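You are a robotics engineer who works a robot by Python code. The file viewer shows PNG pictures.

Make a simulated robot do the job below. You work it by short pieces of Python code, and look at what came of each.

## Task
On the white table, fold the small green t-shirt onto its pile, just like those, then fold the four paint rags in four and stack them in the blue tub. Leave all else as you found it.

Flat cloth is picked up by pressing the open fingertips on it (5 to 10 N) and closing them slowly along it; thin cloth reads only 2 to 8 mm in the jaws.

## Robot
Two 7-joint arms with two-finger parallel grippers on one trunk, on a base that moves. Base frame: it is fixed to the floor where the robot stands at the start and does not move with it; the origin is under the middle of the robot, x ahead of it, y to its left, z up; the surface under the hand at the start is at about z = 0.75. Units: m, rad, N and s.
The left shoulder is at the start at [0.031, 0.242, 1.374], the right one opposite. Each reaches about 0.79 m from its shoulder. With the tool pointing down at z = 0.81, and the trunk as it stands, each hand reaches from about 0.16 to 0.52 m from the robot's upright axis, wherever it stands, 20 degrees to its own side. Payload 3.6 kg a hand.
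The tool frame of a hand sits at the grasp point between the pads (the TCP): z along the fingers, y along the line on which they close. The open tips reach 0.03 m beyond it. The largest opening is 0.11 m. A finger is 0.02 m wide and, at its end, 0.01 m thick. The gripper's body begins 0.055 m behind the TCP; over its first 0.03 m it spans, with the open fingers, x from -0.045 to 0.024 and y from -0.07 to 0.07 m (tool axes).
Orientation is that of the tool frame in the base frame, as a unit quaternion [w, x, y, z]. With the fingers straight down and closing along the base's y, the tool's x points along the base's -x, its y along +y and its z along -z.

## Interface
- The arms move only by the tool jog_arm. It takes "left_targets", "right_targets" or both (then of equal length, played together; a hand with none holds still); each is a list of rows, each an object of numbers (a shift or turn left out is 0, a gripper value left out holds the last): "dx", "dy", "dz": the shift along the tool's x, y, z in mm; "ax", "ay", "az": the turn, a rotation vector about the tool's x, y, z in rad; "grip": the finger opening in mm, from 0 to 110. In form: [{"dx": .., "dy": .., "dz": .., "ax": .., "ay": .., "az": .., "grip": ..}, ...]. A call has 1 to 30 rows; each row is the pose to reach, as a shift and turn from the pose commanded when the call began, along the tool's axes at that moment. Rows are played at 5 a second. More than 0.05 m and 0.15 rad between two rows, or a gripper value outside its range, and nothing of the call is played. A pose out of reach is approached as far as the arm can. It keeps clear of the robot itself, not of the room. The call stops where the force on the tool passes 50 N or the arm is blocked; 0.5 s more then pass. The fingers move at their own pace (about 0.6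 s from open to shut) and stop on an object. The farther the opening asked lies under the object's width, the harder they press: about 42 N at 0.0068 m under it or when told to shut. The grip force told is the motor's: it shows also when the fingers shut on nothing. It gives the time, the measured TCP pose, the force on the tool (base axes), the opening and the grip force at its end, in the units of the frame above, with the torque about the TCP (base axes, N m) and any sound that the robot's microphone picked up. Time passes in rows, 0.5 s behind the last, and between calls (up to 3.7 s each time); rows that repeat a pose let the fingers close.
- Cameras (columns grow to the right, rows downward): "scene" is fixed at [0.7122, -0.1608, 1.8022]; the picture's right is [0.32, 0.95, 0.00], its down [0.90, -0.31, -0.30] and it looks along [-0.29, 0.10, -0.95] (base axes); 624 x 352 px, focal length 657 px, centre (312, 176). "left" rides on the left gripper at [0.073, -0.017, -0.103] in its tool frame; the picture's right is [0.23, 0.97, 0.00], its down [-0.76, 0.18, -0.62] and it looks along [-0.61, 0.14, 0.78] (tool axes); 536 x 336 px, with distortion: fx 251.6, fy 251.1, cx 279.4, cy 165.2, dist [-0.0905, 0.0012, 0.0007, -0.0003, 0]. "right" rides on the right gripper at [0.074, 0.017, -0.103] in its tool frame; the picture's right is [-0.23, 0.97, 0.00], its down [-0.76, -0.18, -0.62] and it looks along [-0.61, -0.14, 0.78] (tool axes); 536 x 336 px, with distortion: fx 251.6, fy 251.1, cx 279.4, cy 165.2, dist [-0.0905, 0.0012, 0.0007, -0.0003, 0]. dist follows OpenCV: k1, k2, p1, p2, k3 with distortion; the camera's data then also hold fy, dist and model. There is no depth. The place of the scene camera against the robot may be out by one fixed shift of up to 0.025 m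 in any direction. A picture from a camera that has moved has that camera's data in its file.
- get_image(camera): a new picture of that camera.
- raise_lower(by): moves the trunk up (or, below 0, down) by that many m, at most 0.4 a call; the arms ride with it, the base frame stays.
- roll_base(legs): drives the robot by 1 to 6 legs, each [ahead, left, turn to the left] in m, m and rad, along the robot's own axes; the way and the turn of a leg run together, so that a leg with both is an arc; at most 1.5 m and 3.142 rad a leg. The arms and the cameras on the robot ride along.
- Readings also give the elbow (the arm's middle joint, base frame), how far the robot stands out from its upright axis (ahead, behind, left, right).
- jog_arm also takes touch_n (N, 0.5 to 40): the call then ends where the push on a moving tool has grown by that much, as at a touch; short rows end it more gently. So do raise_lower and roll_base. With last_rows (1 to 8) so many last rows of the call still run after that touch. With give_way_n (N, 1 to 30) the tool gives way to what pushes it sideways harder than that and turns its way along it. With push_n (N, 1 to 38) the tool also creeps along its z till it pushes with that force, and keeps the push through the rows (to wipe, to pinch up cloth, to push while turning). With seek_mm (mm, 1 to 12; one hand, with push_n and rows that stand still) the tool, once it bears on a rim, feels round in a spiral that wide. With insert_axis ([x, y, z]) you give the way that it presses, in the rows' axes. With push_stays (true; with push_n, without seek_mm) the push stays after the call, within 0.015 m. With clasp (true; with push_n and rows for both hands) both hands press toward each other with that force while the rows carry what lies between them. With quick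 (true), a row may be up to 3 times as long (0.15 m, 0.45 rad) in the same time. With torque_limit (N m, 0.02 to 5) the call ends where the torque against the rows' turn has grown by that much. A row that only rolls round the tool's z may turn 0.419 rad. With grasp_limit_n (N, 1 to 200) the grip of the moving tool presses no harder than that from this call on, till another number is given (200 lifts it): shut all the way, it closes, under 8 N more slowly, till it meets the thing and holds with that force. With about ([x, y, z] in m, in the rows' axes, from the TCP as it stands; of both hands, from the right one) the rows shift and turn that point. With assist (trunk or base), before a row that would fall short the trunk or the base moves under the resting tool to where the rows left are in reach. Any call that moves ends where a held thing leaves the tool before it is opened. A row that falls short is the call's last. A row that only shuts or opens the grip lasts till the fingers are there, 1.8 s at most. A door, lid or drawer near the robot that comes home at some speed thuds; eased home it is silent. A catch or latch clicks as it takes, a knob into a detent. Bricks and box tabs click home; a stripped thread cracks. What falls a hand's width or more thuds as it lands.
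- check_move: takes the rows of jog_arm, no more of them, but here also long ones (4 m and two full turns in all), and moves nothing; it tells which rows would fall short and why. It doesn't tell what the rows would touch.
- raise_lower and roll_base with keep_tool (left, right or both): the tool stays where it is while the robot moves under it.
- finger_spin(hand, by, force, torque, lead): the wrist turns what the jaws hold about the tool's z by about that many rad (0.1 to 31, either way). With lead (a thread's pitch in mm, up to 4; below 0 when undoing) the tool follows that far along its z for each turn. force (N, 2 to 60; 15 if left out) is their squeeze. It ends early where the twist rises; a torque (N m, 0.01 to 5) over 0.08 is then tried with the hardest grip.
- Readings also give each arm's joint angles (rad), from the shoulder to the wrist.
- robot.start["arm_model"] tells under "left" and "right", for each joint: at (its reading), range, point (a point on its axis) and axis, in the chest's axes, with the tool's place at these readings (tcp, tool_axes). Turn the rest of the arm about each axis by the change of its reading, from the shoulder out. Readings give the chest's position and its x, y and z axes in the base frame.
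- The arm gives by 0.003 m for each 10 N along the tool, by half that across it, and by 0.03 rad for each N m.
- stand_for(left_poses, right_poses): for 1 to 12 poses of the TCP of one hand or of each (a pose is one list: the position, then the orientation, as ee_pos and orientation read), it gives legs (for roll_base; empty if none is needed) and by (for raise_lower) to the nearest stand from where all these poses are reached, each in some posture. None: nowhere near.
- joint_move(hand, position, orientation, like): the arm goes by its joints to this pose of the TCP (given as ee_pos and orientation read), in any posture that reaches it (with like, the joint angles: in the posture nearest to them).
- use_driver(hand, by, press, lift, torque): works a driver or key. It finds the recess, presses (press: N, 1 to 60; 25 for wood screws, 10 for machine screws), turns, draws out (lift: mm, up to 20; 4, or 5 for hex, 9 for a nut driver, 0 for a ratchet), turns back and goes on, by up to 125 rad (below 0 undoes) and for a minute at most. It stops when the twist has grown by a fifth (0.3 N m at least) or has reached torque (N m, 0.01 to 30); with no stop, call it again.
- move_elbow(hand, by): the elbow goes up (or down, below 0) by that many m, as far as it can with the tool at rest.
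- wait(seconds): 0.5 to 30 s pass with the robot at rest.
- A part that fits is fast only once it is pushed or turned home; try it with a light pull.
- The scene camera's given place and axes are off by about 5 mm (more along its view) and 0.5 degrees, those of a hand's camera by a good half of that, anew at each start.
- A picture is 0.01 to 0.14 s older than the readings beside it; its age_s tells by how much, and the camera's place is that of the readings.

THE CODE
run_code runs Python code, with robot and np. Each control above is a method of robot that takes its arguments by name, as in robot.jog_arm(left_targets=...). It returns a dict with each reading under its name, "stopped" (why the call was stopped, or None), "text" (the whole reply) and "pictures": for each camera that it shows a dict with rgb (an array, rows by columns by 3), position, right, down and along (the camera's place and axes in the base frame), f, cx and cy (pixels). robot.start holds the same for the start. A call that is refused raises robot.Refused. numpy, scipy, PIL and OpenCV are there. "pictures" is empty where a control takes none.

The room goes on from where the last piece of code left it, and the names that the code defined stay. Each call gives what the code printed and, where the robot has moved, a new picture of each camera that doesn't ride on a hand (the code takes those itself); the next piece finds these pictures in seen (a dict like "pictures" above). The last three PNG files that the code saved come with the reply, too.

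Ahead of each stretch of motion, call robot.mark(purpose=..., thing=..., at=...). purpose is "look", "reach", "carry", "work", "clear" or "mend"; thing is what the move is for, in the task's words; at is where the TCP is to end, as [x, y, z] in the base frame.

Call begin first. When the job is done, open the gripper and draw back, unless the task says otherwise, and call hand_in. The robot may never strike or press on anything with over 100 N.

Request:
begin()

```text
The code runs in /workdir/runs/start0.
t: 0.0
left_ee_pos: [0.3431, 0.0571, 0.9013]
left_orientation: [-0.001, 0.001, 1.0, -0.001]
left_ft_force: [0.0, 0.0, 0.0]
left_ft_torque: [0.0, 0.0, 0.0]
left_gripper_width: 0.1101
left_grip_force: 0.0
left_joint angles: [0.155, -0.073, -0.529, 1.606, 0.766, -2.178, 1.297]
left_elbow: [0.0951, 0.2038, 1.069]
right_ee_pos: [0.4436, -0.2755, 0.993]
right_orientation: [0.001, -0.003, 1.0, 0.0]
right_ft_force: [0.0, 0.0, 0.0]
right_ft_torque: [0.0, 0.0, 0.0]
right_gripper_width: 0.1101
right_grip_force: 0.0
right_joint angles: [0.436, -0.188, 0.307, 1.628, 1.808, 2.55, 1.775]
right_elbow: [0.178, -0.1919, 1.1021]
trunk travel left (down, up): [-0.488, 0.275]
robot x, y, heading: [0.0044, 0.0018, -0.005]
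stands out: [0.49, 0.27, 0.3, 0.34]
chest position: [0.0119, 0.0, 1.3742]
chest axes: [[0.9995, 0.0, -0.0321], [0.0, 1.0, 0.0001], [0.0321, -0.0001, 0.9995]]
at 0 s; pictures: scene
```

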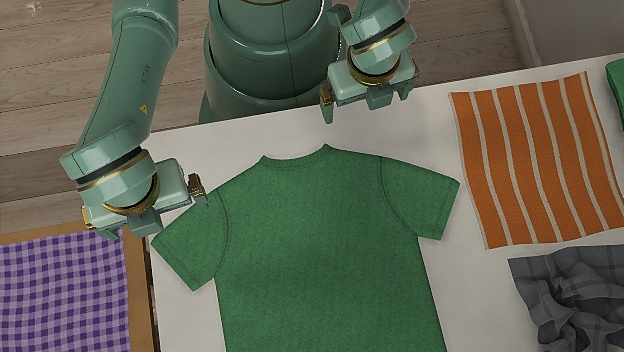

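```python
from PIL import Image
import json
print({k:(v if k not in('pictures','arm_model') else '...') for k,v in robot.start.items()})
print(robot.start['arm_model'])
def grab(cam,name=None,scale=2):
    r=robot.get_image(camera=cam)
    p=r['pictures'][cam]
    im=Image.fromarray(p['rgb'])
    if name:
        im.resize((im.width*scale,im.height*scale),Image.LANCZOS).save(name)
    return p
ps=grab('scene','s.png');pl=grab('left','l.png');pr=grab('right','r.png')
for p in (ps,pl,pr): print({k:v for k,v in p.items() if k!='rgb'})
```

```text
{'stopped': None, 'text': 't: 0.0\nleft_ee_pos: [0.3431, 0.0571, 0.9013]\nleft_orientation: [-0.001, 0.001, 1.0, -0.001]\nleft_ft_force: [0.0, 0.0, 0.0]\nleft_ft_torque: [0.0, 0.0, 0.0]\nleft_gripper_width: 0.1101\nleft_grip_force: 0.0\nleft_joint angles: [0.155, -0.073, -0.529, 1.606, 0.766, -2.178, 1.297]\nleft_elbow: [0.0951, 0.2038, 1.069]\nright_ee_pos: [0.4436, -0.2755, 0.993]\nright_orientation: [0.001, -0.003, 1.0, 0.0]\nright_ft_force: [0.0, 0.0, 0.0]\nright_ft_torque: [0.0, 0.0, 0.0]\nright_gripper_width: 0.1101\nright_grip_force: 0.0\nright_joint angles: [0.436, -0.188, 0.307, 1.628, 1.808, 2.55, 1.775]\nright_elbow: [0.178, -0.1919, 1.1021]\ntrunk travel left (down, up): [-0.488, 0.275]\nrobot x, y, heading: [0.0044, 0.0018, -0.005]\nstands out: [0.49, 0.27, 0.3, 0.34]\nchest position: [0.0119, 0.0, 1.3742]\nchest axes: [[0.9995, 0.0, -0.0321], [0.0, 1.0, 0.0001], [0.0321, -0.0001, 0.9995]]', 't': 0.0, 'left_ee_pos': [0.3431, 0.0571, 0.9013], 'left_orientation': [-0.001, 0.001, 1.0, -0.001], 'left_ft_force': [0.0, 0.0, 0.0], 'left_ft_torque': [0.0, 0.0, 0.0], 'left_gripper_width': 0.1101, 'left_grip_force': 0.0, 'left_joint angles': [0.155, -0.073, -0.529, 1.606, 0.766, -2.178, 1.297], 'left_elbow': [0.0951, 0.2038, 1.069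], 'right_ee_pos': [0.4436, -0.2755, 0.993], 'right_orientation': [0.001, -0.003, 1.0, 0.0], 'right_ft_force': [0.0, 0.0, 0.0], 'right_ft_torque': [0.0, 0.0, 0.0], 'right_gripper_width': 0.1101, 'right_grip_force': 0.0, 'right_joint angles': [0.436, -0.188, 0.307, 1.628, 1.808, 2.55, 1.775], 'right_elbow': [0.178, -0.1919, 1.1021], 'trunk travel left (down, up)': [-0.488, 0.275], 'robot x, y, heading': [0.0044, 0.0018, -0.005], 'stands out': [0.49, 0.27, 0.3, 0.34], 'chest position': [0.0119, 0.0, 1.3742], 'chest axes': [[0.9995, 0.0, -0.0321], [0.0, 1.0, 0.0001], [0.0321, -0.0001, 0.9995]], 'pictures': '...', 'arm_model': '...'}
{'left': {'at': [0.15568, -0.07295, -0.52936, 1.60535, 0.76585, -2.17904, 1.2973], 'range': [[-1.15192, 2.96706], [-0.40143, 2.56563], [-2.56563, 2.56563], [0.03491, 2.51327], [-2.86234, 2.86234], [-2.86234, 2.86234], [-3.00197, 3.00197]], 'point': [[0.0195, 0.1738, 0.0002], [0.0195, 0.2418, 0.0002], [0.034, 0.235, -0.092], [0.0926, 0.2043, -0.3022], [0.1754, 0.1556, -0.3119], [0.3401, 0.0575, -0.2719], [0.3418, 0.0574, -0.3268]], 'axis': [[0.0, -1.0, 0.0001], [0.9879, 0.0, 0.1553], [-0.1549, 0.0729, 0.9852], [-0.5087, -0.8608, -0.0163], [-0.841, 0.5009, -0.2044], [-0.8487, -0.2325, 0.4751], [-0.0302, 0.0013, 0.9995]], 'slides': [False, False, False, False, False, False, False], 'tcp': [0.3459, 0.0572, -0.4618], 'tool_axes': [[-0.9995, 0.0009, -0.0302], [0.0009, 1.0, -0.0013], [0.0302, -0.0013, -0.9995]]}, 'right': {'at': [0.43563, -0.18867, 0.30753, 1.62874, 1.80868, 2.55028, 1.7743], 'range': [[-1.15192, 2.96706], [-0.40143, 2.56563], [-2.56563, 2.56563], [0.03491, 2.51327], [-2.86234, 2.86234], [-2.86234, 2.86234], [-3.00197, 3.00197]], 'point': [[0.0195, -0.1736, 0.0003], [0.0195, -0.2416, 0.0003], [0.0584, -0.2241, -0.0831], [0.1749, -0.1918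, -0.2673], [0.2679, -0.2152, -0.2556], [0.4368, -0.2754, -0.1768], [0.4387, -0.2754, -0.2318]], 'axis': [[0.0, -1.0, 0.0001], [-0.9064, 0.0, -0.4223], [0.4148, 0.1875, -0.8904], [-0.1988, -0.9362, -0.2898], [0.8624, -0.3076, 0.4021], [0.8637, 0.1802, -0.4707], [0.0344, 0.0004, -0.9994]], 'slides': [False, False, False, False, False, False, False], 'tcp': [0.4433, -0.2753, -0.3667], 'tool_axes': [[-0.9994, -0.0059, -0.0344], [-0.0059, 1.0, 0.0002], [0.0344, 0.0004, -0.9994]]}}
{'position': array([ 0.7122, -0.1608,  1.8022]), 'right': array([0.3233, 0.9463, 0.    ]), 'down': array([ 0.9017, -0.3081, -0.3033]), 'along': array([-0.287 ,  0.098 , -0.9529]), 'f': 656.8, 'cx': 312.0, 'cy': 176.0, 'age_s': 0.084}
{'position': array([0.2692, 0.0405, 1.0049]), 'right': array([-2.264e-01,  9.741e-01, -1.000e-04]), 'down': array([0.7629, 0.1775, 0.6217]), 'along': array([ 0.6056,  0.1407, -0.7832]), 'f': 251.6, 'cx': 279.4, 'cy': 165.2, 'fy': 251.1, 'dist': array([-0.0905,  0.0012,  0.0007, -0.0003,  0.    ]), 'model': 'radial', 'age_s': 0.03}
{'position': array([ 0.37  , -0.2588,  1.0958]), 'right': array([0.2212, 0.9753, 0.0019]), 'down': array([ 0.7613, -0.1738,  0.6247]), 'along': array([ 0.6095, -0.1368, -0.7809]), 'f': 251.6, 'cx': 279.4, 'cy': 165.2, 'fy': 251.1, 'dist': array([-0.0905,  0.0012,  0.0007, -0.0003,  0.    ]), 'model': 'radial', 'age_s': 0.047}
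at 0 s; pictures: s.png, l.png, r.png
```

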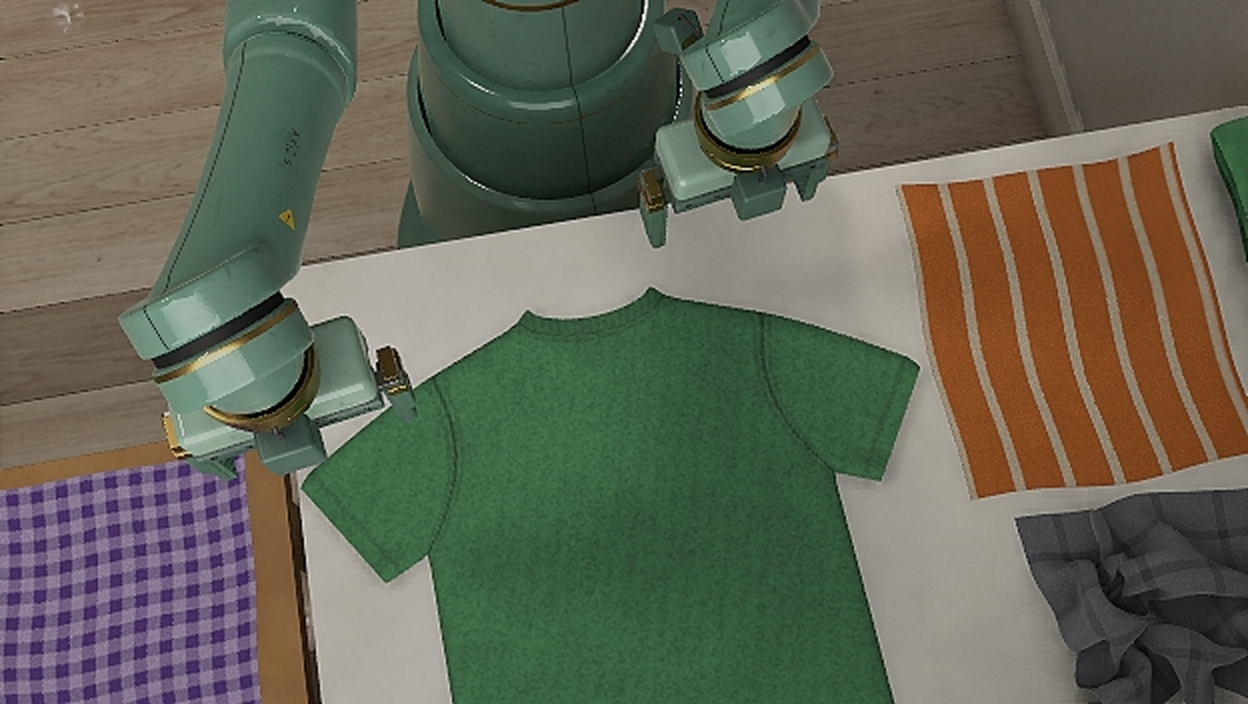

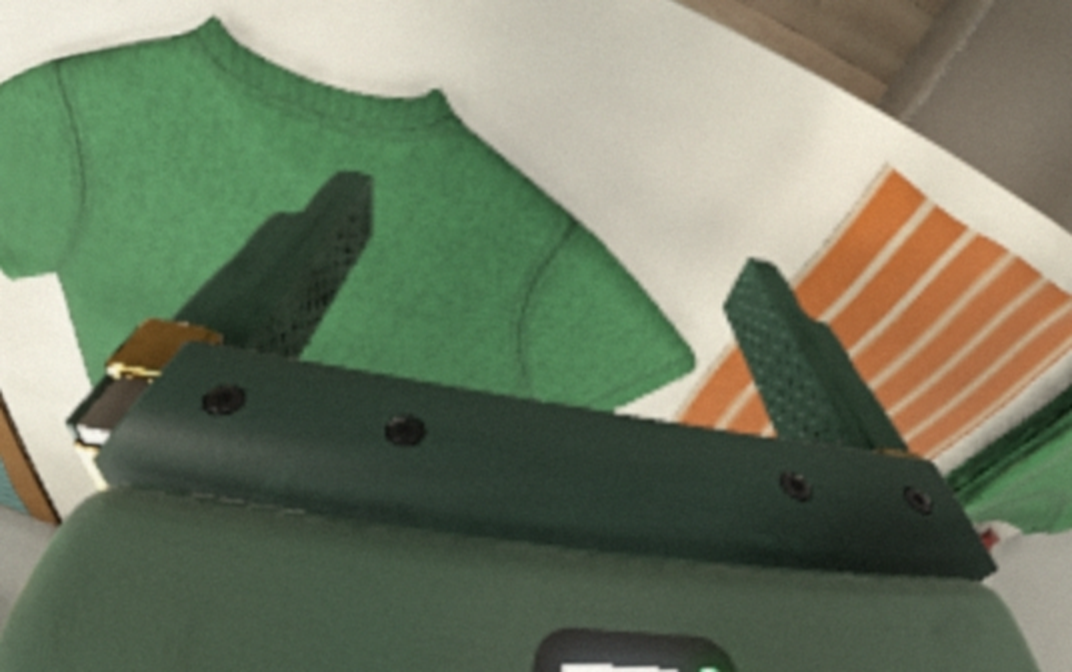

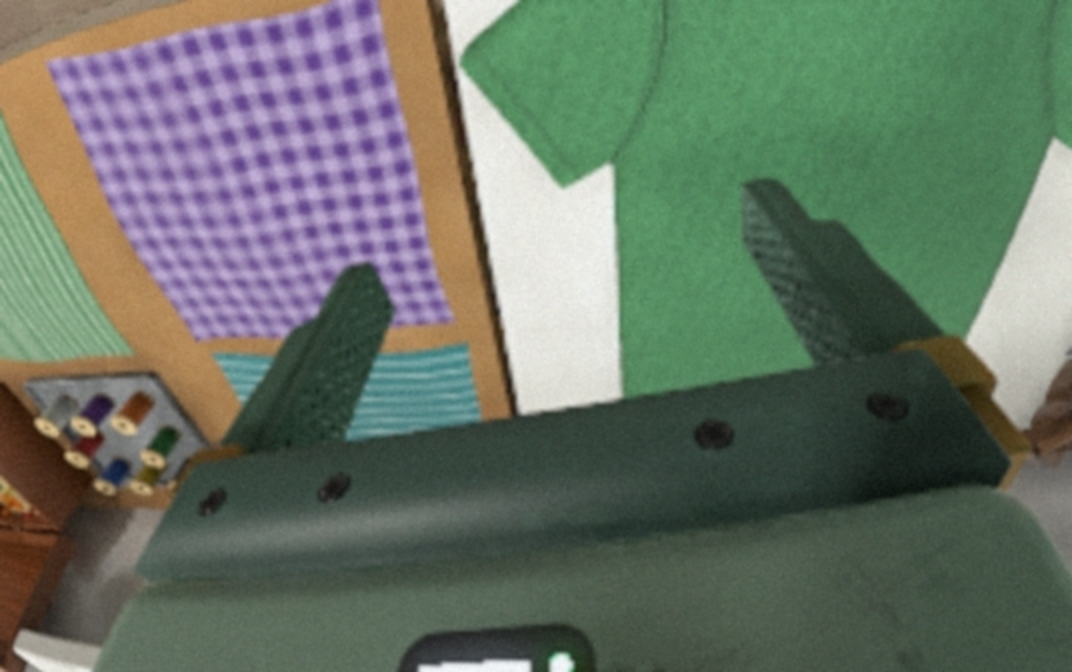

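```python
import cv2
from scipy.spatial.transform import Rotation as Rot
def proj(p,P):
    P=np.asarray(P,float); d=P-p['position']
    x=d@p['right'];y=d@p['down'];z=d@p['along']
    zz=np.where(z>1e-3,z,np.nan)
    x=x/zz;y=y/zz
    if 'dist' in p:
        k1,k2,p1,p2,k3=p['dist'];r2=x*x+y*y
        r2=np.where(r2>3.0,np.nan,r2)
        c=1+k1*r2+k2*r2**2+k3*r2**3
        x,y=x*c+2*p1*x*y+p2*(r2+2*x*x),y*c+p1*(r2+2*y*y)+2*p2*x*y
    return np.stack([p['f']*x+p['cx'],p.get('fy',p['f'])*y+p['cy']],-1)
def ray(p,u,v):
    x=(u-p['cx'])/p['f'];y=(v-p['cy'])/p.get('fy',p['f'])
    if 'dist' in p:
        K=np.array([[p['f'],0,p['cx']],[0,p['fy'],p['cy']],[0,0,1]])
        q=cv2.undistortPointsIter(np.array([[[u,v]]],float),K,np.array(p['dist'],float),None,None,(3,100,1e-9))[0,0]
        x,y=q
    d=x*p['right']+y*p['down']+p['along']
    return d/np.linalg.norm(d)
def px2w(p,u,v,z=0.75):
    d=ray(p,u,v);t=(z-p['position'][2])/d[2]
    return p['position']+t*d
def ortho(p,x0,x1,y0,y1,z=0.75,res=0.001,grid=0.05,name=None):
    # picture: up = +x, left = +y
    xs=np.arange(x1,x0,-res);ys=np.arange(y1,y0,-res)
    X,Y=np.meshgrid(xs,ys,indexing='ij')
    uv=proj(p,np.stack([X,Y,np.full_like(X,z)],-1))
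    uv=np.nan_to_num(uv,nan=-100).astype(np.float32)
    im=cv2.remap(p['rgb'],uv[...,0],uv[...,1],cv2.INTER_CUBIC)
    im=np.ascontiguousarray(im)
    if grid:
        ov=im.copy()
        for gx in np.arange(np.ceil(x0/grid)*grid,x1,grid):
            r=int(round((x1-gx)/res));cv2.line(ov,(0,r),(im.shape[1],r),(255,255,0),1)
        for gy in np.arange(np.ceil(y0/grid)*grid,y1,grid):
            c=int(round((y1-gy)/res));cv2.line(ov,(c,0),(c,im.shape[0]),(255,255,0),1)
        im=cv2.addWeighted(im,0.75,ov,0.25,0)
        for gx in np.arange(np.ceil(x0/grid)*grid,x1,grid):
            r=int(round((x1-gx)/res));cv2.putText(im,'%.2f'%gx,(2,r-2),0,0.4,(255,0,0),1)
        for gy in np.arange(np.ceil(y0/grid)*grid,y1,grid):
            c=int(round((y1-gy)/res));cv2.putText(im,'%.2f'%gy,(c+2,12),0,0.4,(255,0,0),1)
    if name: Image.fromarray(im).save(name)
    return im
ortho(ps,0.0,1.0,-0.8,0.7,res=0.00125,grid=0.1,name='os.png')
ortho(pl,0.0,1.2,-0.8,1.0,res=0.0015,grid=0.1,name='ol.png')
ortho(pr,0.0,1.2,-1.3,0.5,res=0.0015,grid=0.1,name='or.png')
```

```text
at 0 s; pictures: os.png, ol.png, or.png
```

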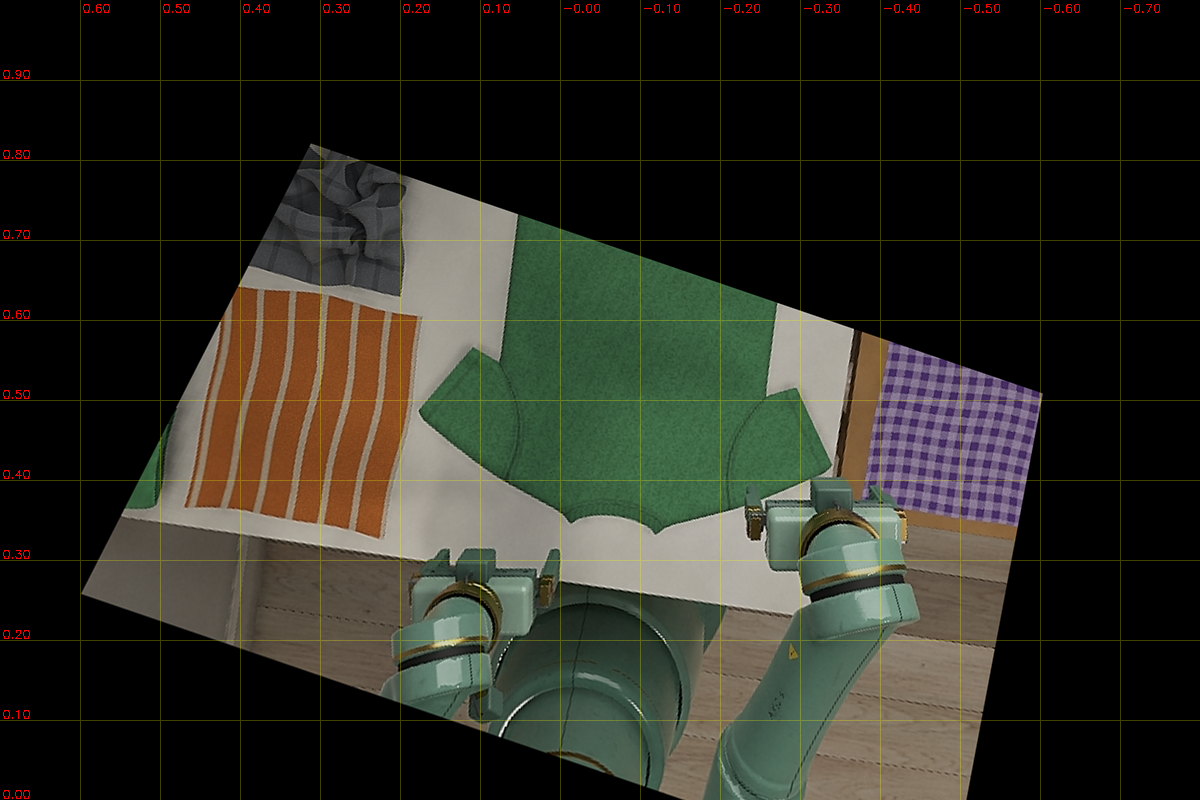

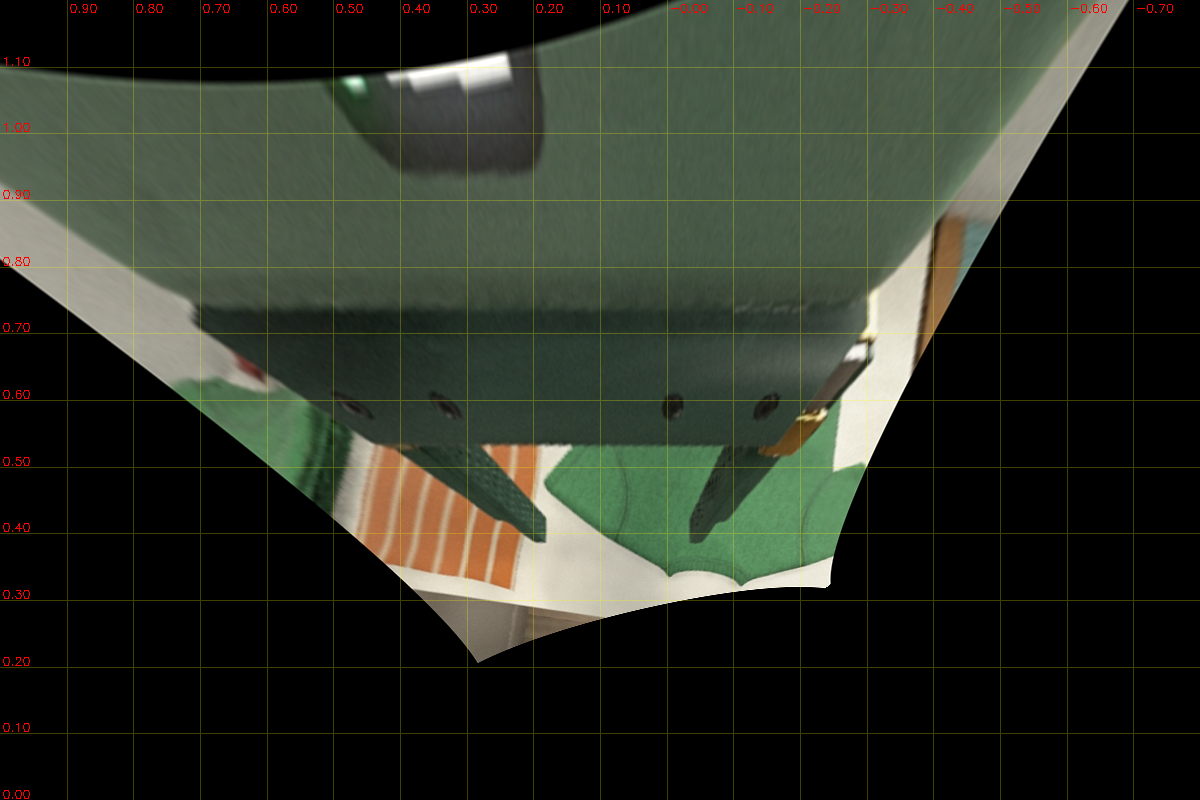

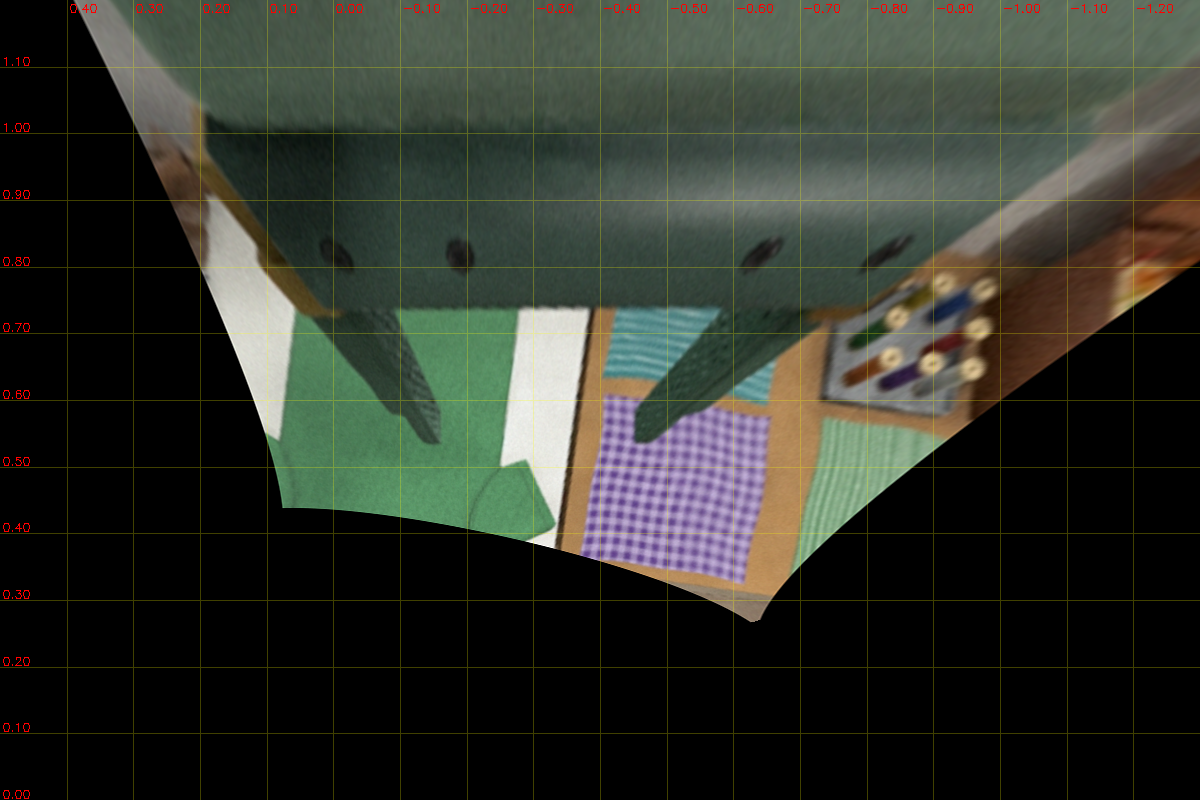

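```python
last=robot.start
def q2R(q): return Rot.from_quat([q[1],q[2],q[3],q[0]])
def R2q(R):
    q=R.as_quat();return [q[3],q[0],q[1],q[2]]
R0=q2R([0,0,1,0])
def RZ(yaw_deg,pitch_deg=0,roll_deg=0):
    # tool down, turned by yaw about z; pitch>0: fingers point ahead (along yaw direction); roll>0: fingers point to the left
    return Rot.from_euler('z',yaw_deg,degrees=True)*Rot.from_euler('y',-pitch_deg,degrees=True)*Rot.from_euler('x',roll_deg,degrees=True)*R0
def pose(h,r=None):
    r=r or last
    return np.array(r[h+'_ee_pos']),q2R(r[h+'_orientation'])
def row(p0,Ra,p,R,g=None):
    d=Ra.inv().apply(np.asarray(p)-p0)*1000;a=(Ra.inv()*R).as_rotvec()
    o=dict(dx=float(d[0]),dy=float(d[1]),dz=float(d[2]),ax=float(a[0]),ay=float(a[1]),az=float(a[2]))
    if g is not None:o['grip']=float(g)
    return o
def slerp(Ra,Rb,t): return Ra*Rot.from_rotvec((Ra.inv()*Rb).as_rotvec()*t)
def ease(t): return 0.5*t+0.5*(t*t*(3-2*t))
def line(p0,Ra,p1,Rb,n):
    return [(p0+(np.asarray(p1)-p0)*ease((i+1)/n),slerp(Ra,Rb,ease((i+1)/n))) for i in range(n)]
def nsteps(p0,Ra,p1,Rb,v=0.038,w=0.115):
    return max(1,int(np.ceil(max(np.linalg.norm(np.asarray(p1)-p0)/v,(Ra.inv()*Rb).magnitude()/w))))
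def show(r):
    o=['t=%.1f stop=%s'%(r['t'],r['stopped'])]
    for h in('left','right'):
        if h+'_ee_pos' in r: o.append('%s p=%s q=%s F=%s w=%.4f gf=%s'%(h,r[h+'_ee_pos'],r[h+'_orientation'],r[h+'_ft_force'],r[h+'_gripper_width'],r[h+'_grip_force']))
    print('\n'.join(o))
pL,RL=pose('left');pR,RR=pose('right')
tL=(np.array([0.36,0.30,1.20]),RZ(10,0));tR=(np.array([0.40,-0.33,1.20]),RZ(0,0))
n=max(nsteps(pL,RL,*tL),nsteps(pR,RR,*tR))
rl=[row(pL,RL,p,R) for p,R in line(pL,RL,*tL,n)];rr=[row(pR,RR,p,R) for p,R in line(pR,RR,*tR,n)]
print(robot.check_move(left_targets=rl,right_targets=rr)['text'])
print(px2w(ps,525,45,0),px2w(ps,505,2,0))
```

```text
right hand would fall short: row 8, 9, 10, 11 (row 8: joint 5, 6 at its end (1 is at the shoulder); short by 0.025 m and 0.0 rad; another posture of the arm reaches the last pose; with assist the robot looks for a place from which the rows are in reach)
[-0.01885254  0.78095776  0.        ] [-1.77752779e-01  7.84534789e-01  2.22044605e-16]
at 0 s; pictures: scene
```

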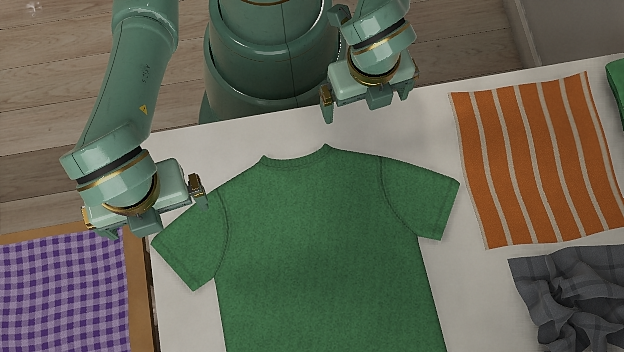

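```python
def chk(L=None,R=None):
    kw={}
    if L is not None: kw['left_targets']=L
    if R is not None: kw['right_targets']=R
    return robot.check_move(**kw)['text']
for t in [(np.array([0.42,-0.33,1.15]),RZ(0,10)),(np.array([0.42,-0.33,1.15]),RZ(-10,15)),(np.array([0.42,-0.33,1.20]),RZ(0,15))]:
    rr=[row(pR,RR,p,R) for p,R in line(pR,RR,*t,n)]
    print(chk(R=rr))
for t in [(np.array([0.36,0.30,1.20]),RZ(10,10)),(np.array([0.38,0.32,1.2]),RZ(10,15))]:
    rl=[row(pL,RL,p,R) for p,R in line(pL,RL,*t,n)]
    print(chk(L=rl))
```

```text
every row is in reach
every row is in reach
every row is in reach
every row is in reach
every row is in reach
at 0 s; pictures: scene
```

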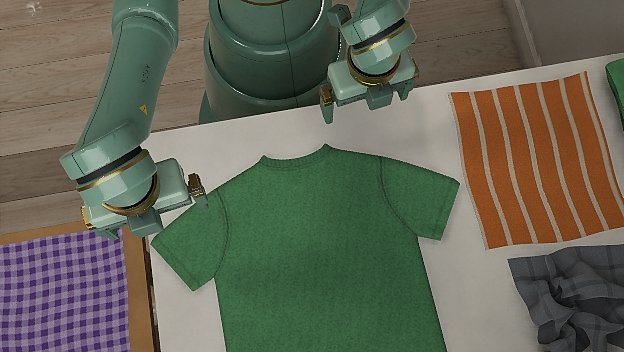

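```python
def jog(L=None,R=None,**kw):
    global last
    if L is not None: kw['left_targets']=L
    if R is not None: kw['right_targets']=R
    r=robot.jog_arm(**kw); last=r; show(r); return r
tL=(np.array([0.36,0.32,1.20]),RZ(8,6));tR=(np.array([0.40,-0.33,1.16]),RZ(0,12))
n=max(nsteps(pL,RL,*tL),nsteps(pR,RR,*tR))
rl=[row(pL,RL,p,R) for p,R in line(pL,RL,*tL,n)];rr=[row(pR,RR,p,R) for p,R in line(pR,RR,*tR,n)]
c=chk(rl,rr);print(c)
if c.startswith('every'):
    robot.mark(purpose='look',thing='the pile, the paint rags and the blue tub',at=list(tL[0]))
    r=jog(rl,rr)
    pl=grab('left','l.png');pr=grab('right','r.png')
    pl1,pr1=pl,pr
```

```text
every row is in reach
t=4.0 stop=None
left p=[0.3592, 0.3197, 1.2004] q=[0.052, -0.069, 0.996, 0.003] F=[0.4, 0.1, 0.3] w=0.1101 gf=0.2
right p=[0.3999, -0.3295, 1.16] q=[0.102, -0.002, 0.995, 0.0] F=[0.1, 0.1, -0.1] w=0.1101 gf=0.0
at 4 s; pictures: scene, l.png, r.png
```

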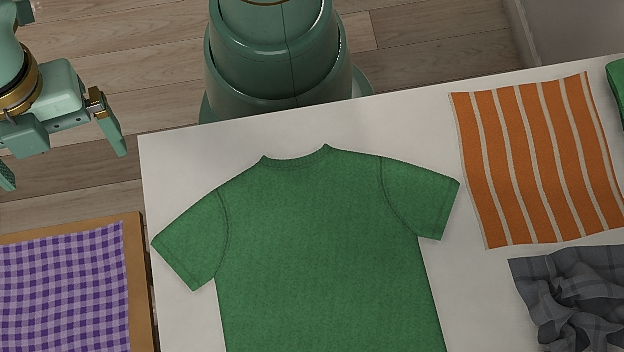

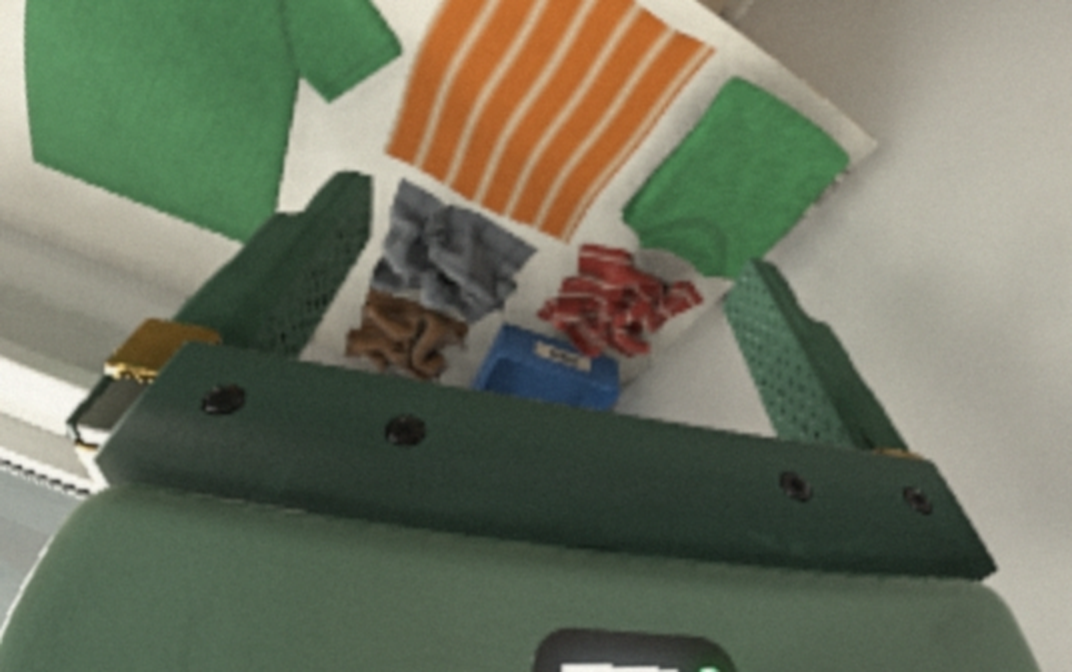

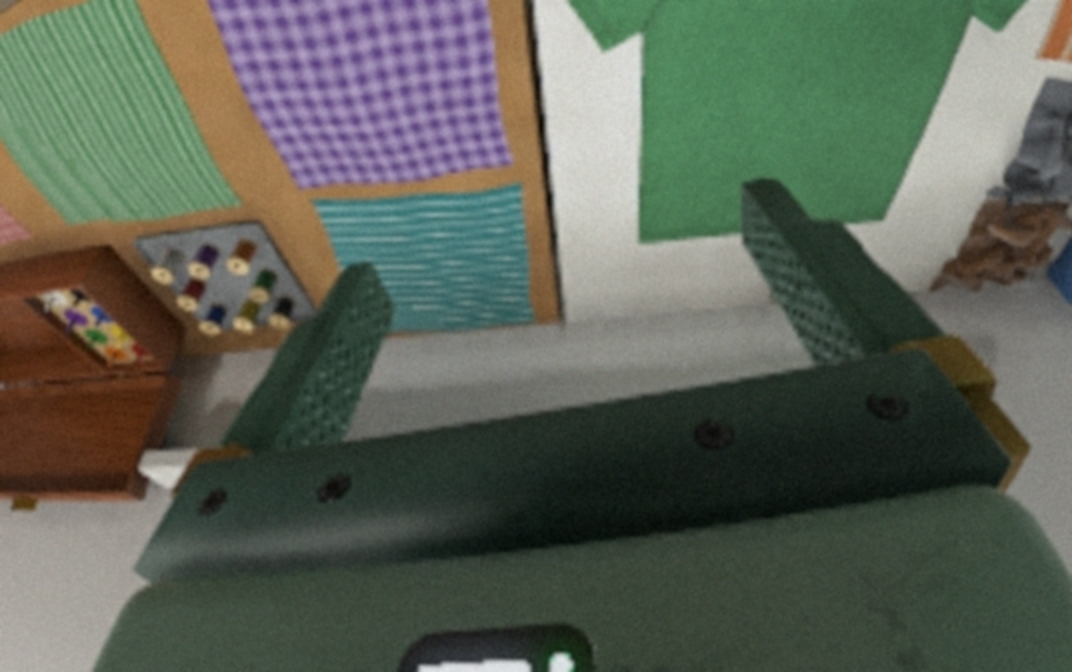

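```python
ortho(pl1,0.25,1.15,-0.4,0.9,res=0.001,grid=0.1,name='ol.png')
ortho(pr1,0.25,1.15,-1.0,0.5,res=0.00125,grid=0.1,name='or.png')
def crop(p,u0,v0,u1,v1,s,name):
    im=Image.fromarray(p['rgb']).crop((u0,v0,u1,v1));im.resize((im.width*s,im.height*s),Image.BICUBIC).save(name)
def avg(cam,n=6):
    ps_=[grab(cam) for i in range(n)]
    p=dict(ps_[-1]);p['rgb']=np.mean([q['rgb'].astype(float) for q in ps_],0).round().astype(np.uint8);return p
pl1=avg('left');pr1=avg('right');ps1=avg('scene')
crop(pl1,160,0,460,220,4,'c.png')
```

```text
at 4 s; pictures: ol.png, or.png, c.png
```

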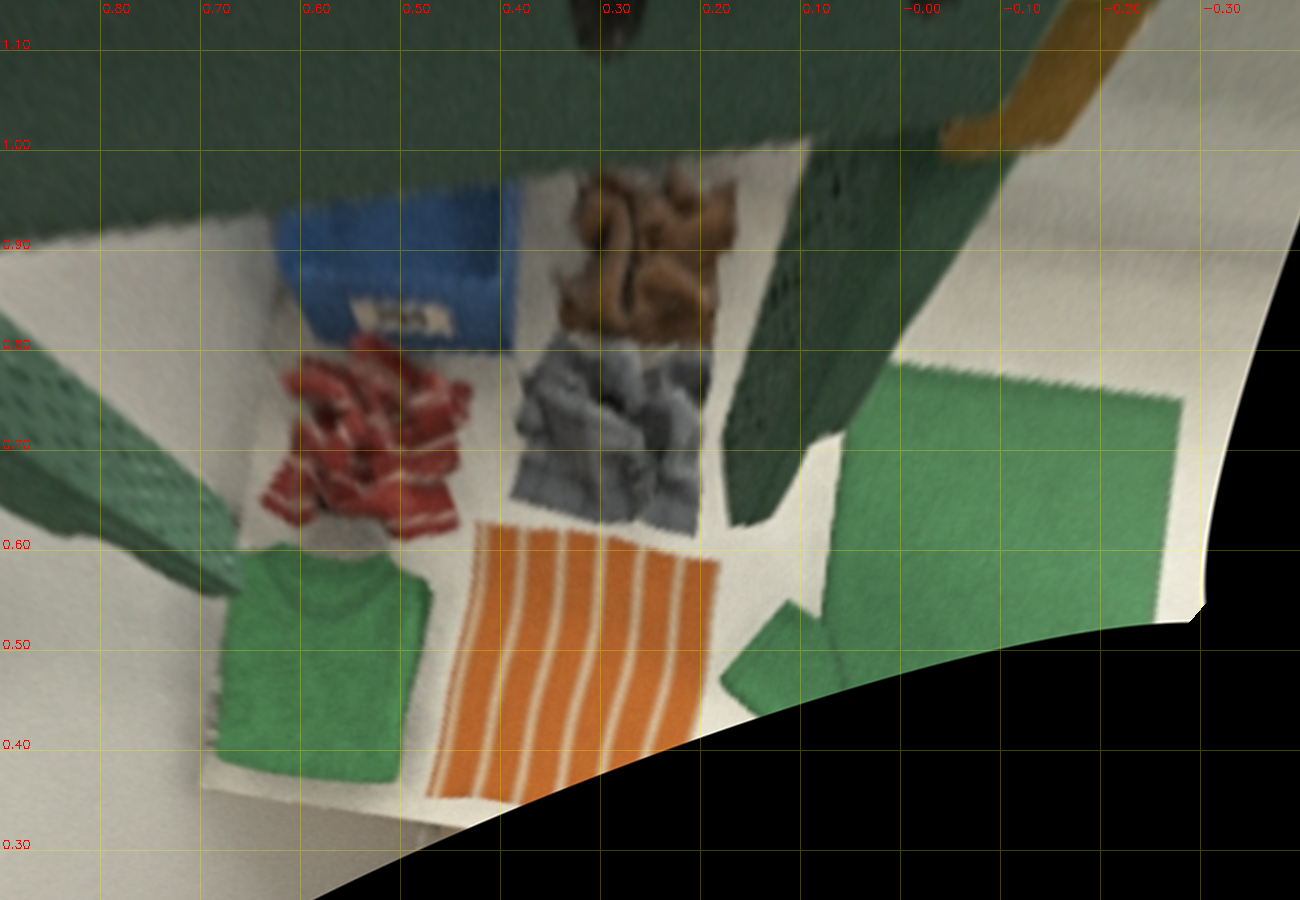

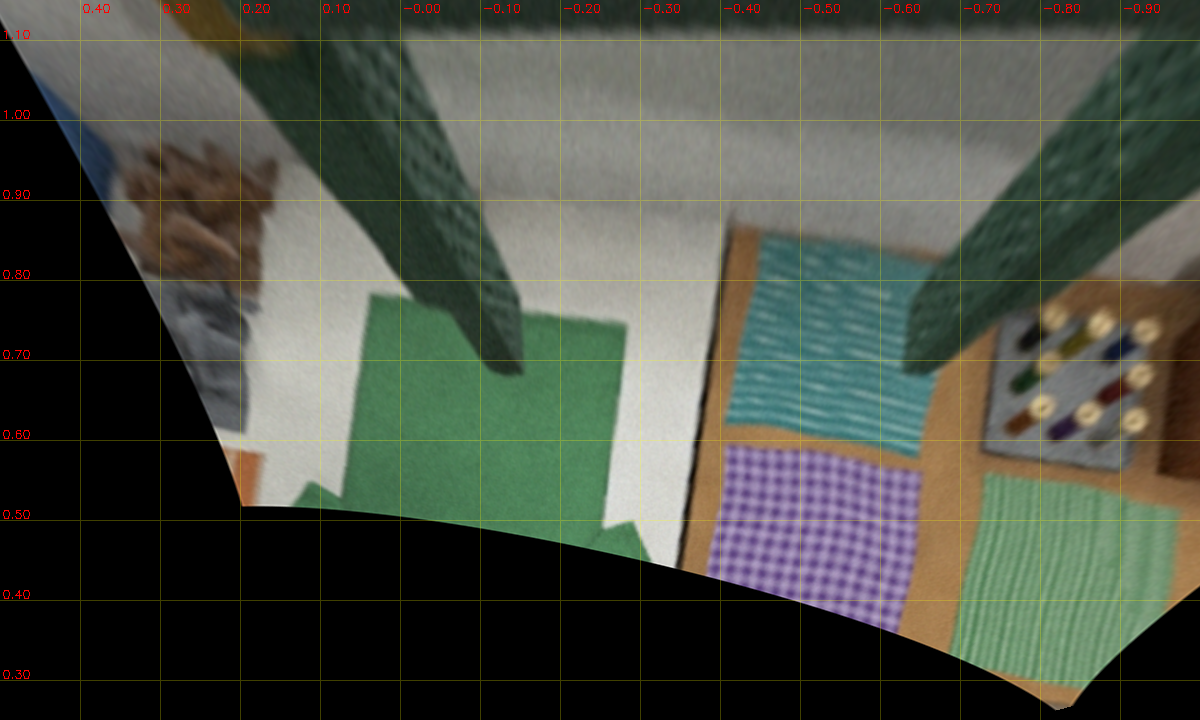

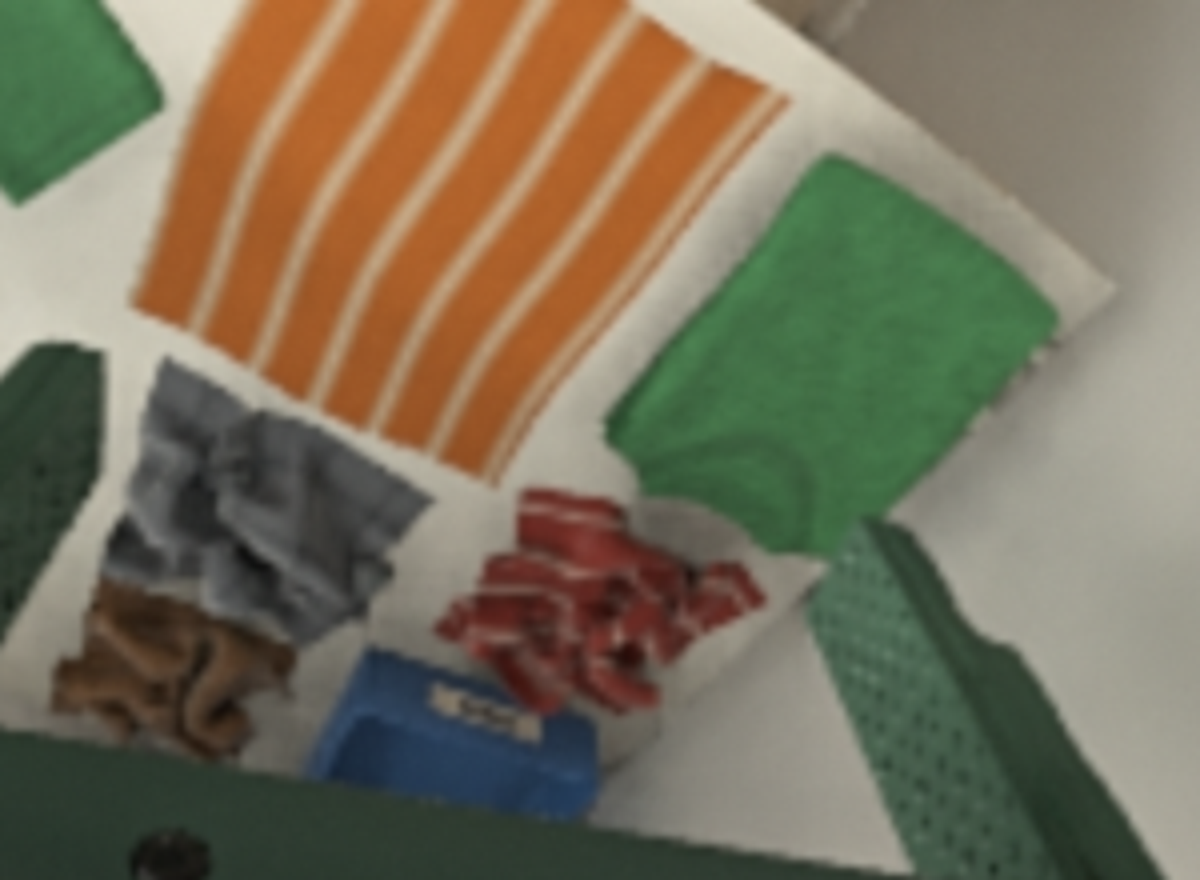

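```python
print(last['text'])
def P7(p,R): return [float(x) for x in p]+[float(x) for x in R2q(R)]
for p,R in [((0.55,0.05,0.78),RZ(-8)),((0.62,0.05,0.78),RZ(-8)),((0.70,0.05,0.78),RZ(-8)),((0.77,0.05,0.78),RZ(-8)),((0.77,0.05,0.78),RZ(-8,30)),((0.87,0.25,0.78),RZ(-8)),((0.87,0.25,0.78),RZ(-8,30)),((0.87,0.48,0.80),RZ(-8)),((0.87,0.48,0.80),RZ(-8,35))]:
    r=robot.stand_for(left_poses=[P7(p,R)])
    print(p,r['text'] if isinstance(r,dict) else r)
```

```text
t: 4.0
left_ee_pos: [0.3592, 0.3197, 1.2004]
left_orientation: [0.052, -0.069, 0.996, 0.003]
left_ft_force: [0.4, 0.1, 0.3]
left_ft_torque: [-0.01, 0.06, 0.0]
left_gripper_width: 0.1101
left_grip_force: 0.2
left_joint angles: [0.997, 1.199, -0.813, 2.231, 2.225, -2.248, 1.864]
left_elbow: [0.1522, 0.5251, 1.3139]
right_ee_pos: [0.3999, -0.3295, 1.16]
right_orientation: [0.102, -0.002, 0.995, 0.0]
right_ft_force: [0.1, 0.1, -0.1]
right_ft_torque: [0.0, 0.01, -0.01]
right_gripper_width: 0.1101
right_grip_force: 0.0
right_joint angles: [0.489, 0.763, -0.188, 2.131, 2.751, 2.883, 2.4]
right_elbow: [0.1581, -0.453, 1.18]
left joints allow a turn about the tool's z of: [5.236, -1.222]
right joints allow a turn about the tool's z of: [0.524, -5.411]
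trunk travel left (down, up): [-0.488, 0.275]
robot x, y, heading: [0.0044, 0.0018, -0.005]
stands out: [0.43, 0.27, 0.6, 0.53]
chest position: [0.0119, 0.0002, 1.3739]
chest axes: [[0.9995, 0.0, -0.0322], [0.0, 1.0, -0.0001], [0.0322, 0.0001, 0.9995]]
(0.55, 0.05, 0.78) legs: []
by: -0.3
(0.62, 0.05, 0.78) legs: [[0.075, 0.0, 0.0]]
by: -0.3
(0.7, 0.05, 0.78) legs: [[0.15, 0.0, 0.0]]
by: -0.3
(0.77, 0.05, 0.78) legs: [[0.15, 0.0, 0.0], [0.0, 0.0, -0.262]]
by: -0.3
(0.77, 0.05, 0.78) legs: [[0.15, 0.0, 0.0]]
by: -0.3
(0.87, 0.25, 0.78) legs: [[0.15, 0.15, 0.0], [0.0, 0.0, -1.047]]
by: -0.3
(0.87, 0.25, 0.78) legs: [[0.15, 0.0, 0.0], [0.0, 0.0, -0.262]]
by: -0.3
(0.87, 0.48, 0.8) legs: [[0.15, 0.3, 0.0], [0.0, 0.0, -0.524]]
by: -0.3
(0.87, 0.48, 0.8) legs: [[0.15, 0.15, 0.0], [0.0, 0.0, -0.262]]
by: -0.3
at 4 s; pictures: scene
```

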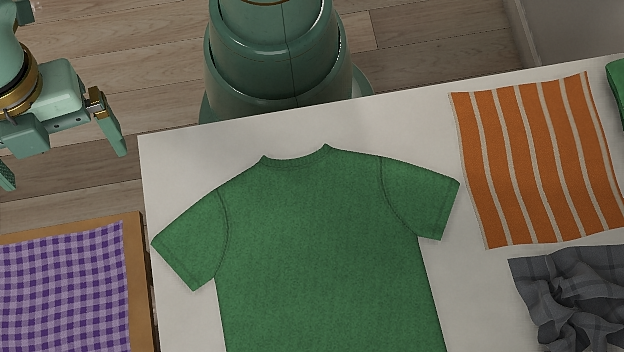

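```python
ps0=robot.start['pictures']['scene']
def tips(r,h):
    p,R=pose(h,r);w=r[h+'_gripper_width']
    return [p+R.apply([0,s*(w/2+0.005),0.03]) for s in(-1,1)]
for h in('left','right'):
    print(h,proj(ps0,np.array(tips(robot.start,h))).round(1))
print(proj(ps1,np.array(tips(last,'right'))).round(1))
def gcrop(p,u0,v0,u1,v1,s,name=None,step=10,marks=()):
    im=np.array(Image.fromarray(p['rgb']).crop((u0,v0,u1,v1)).resize(((u1-u0)*s,(v1-v0)*s),Image.BICUBIC))
    for u in range(int(np.ceil(u0/step)*step),u1,step):
        c=int((u-u0+0.5)*s);cv2.line(im,(c,0),(c,6),(255,0,0),1);cv2.putText(im,str(u),(c-10,18),0,0.35,(255,0,0),1)
    for v in range(int(np.ceil(v0/step)*step),v1,step):
        c=int((v-v0+0.5)*s);cv2.line(im,(0,c),(6,c),(255,0,0),1);cv2.putText(im,str(v),(8,c+4),0,0.35,(255,0,0),1)
    for m in marks:
        if np.all(np.isfinite(m)): cv2.drawMarker(im,(int((m[0]-u0+0.5)*s),int((m[1]-v0+0.5)*s)),(255,0,255),cv2.MARKER_CROSS,12,1)
    if name: Image.fromarray(im).save(name)
    return im
mk=list(proj(ps0,np.array(tips(robot.start,'left')+tips(robot.start,'right'))))
gcrop(ps0,80,60,430,260,4,'a.png',marks=mk)
gcrop(ps1,500,30,624,160,7,'b.png')
gcrop(pl1,290,20,450,160,7,'c.png')
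```

```text
left [[331.5 111.3]
 [404.5  88.5]]
right [[119.4 226.9]
 [207.5 197.8]]
[[ 18.3 174.4]
 [127.1 140.1]]
at 4 s; pictures: a.png, b.png, c.png
```

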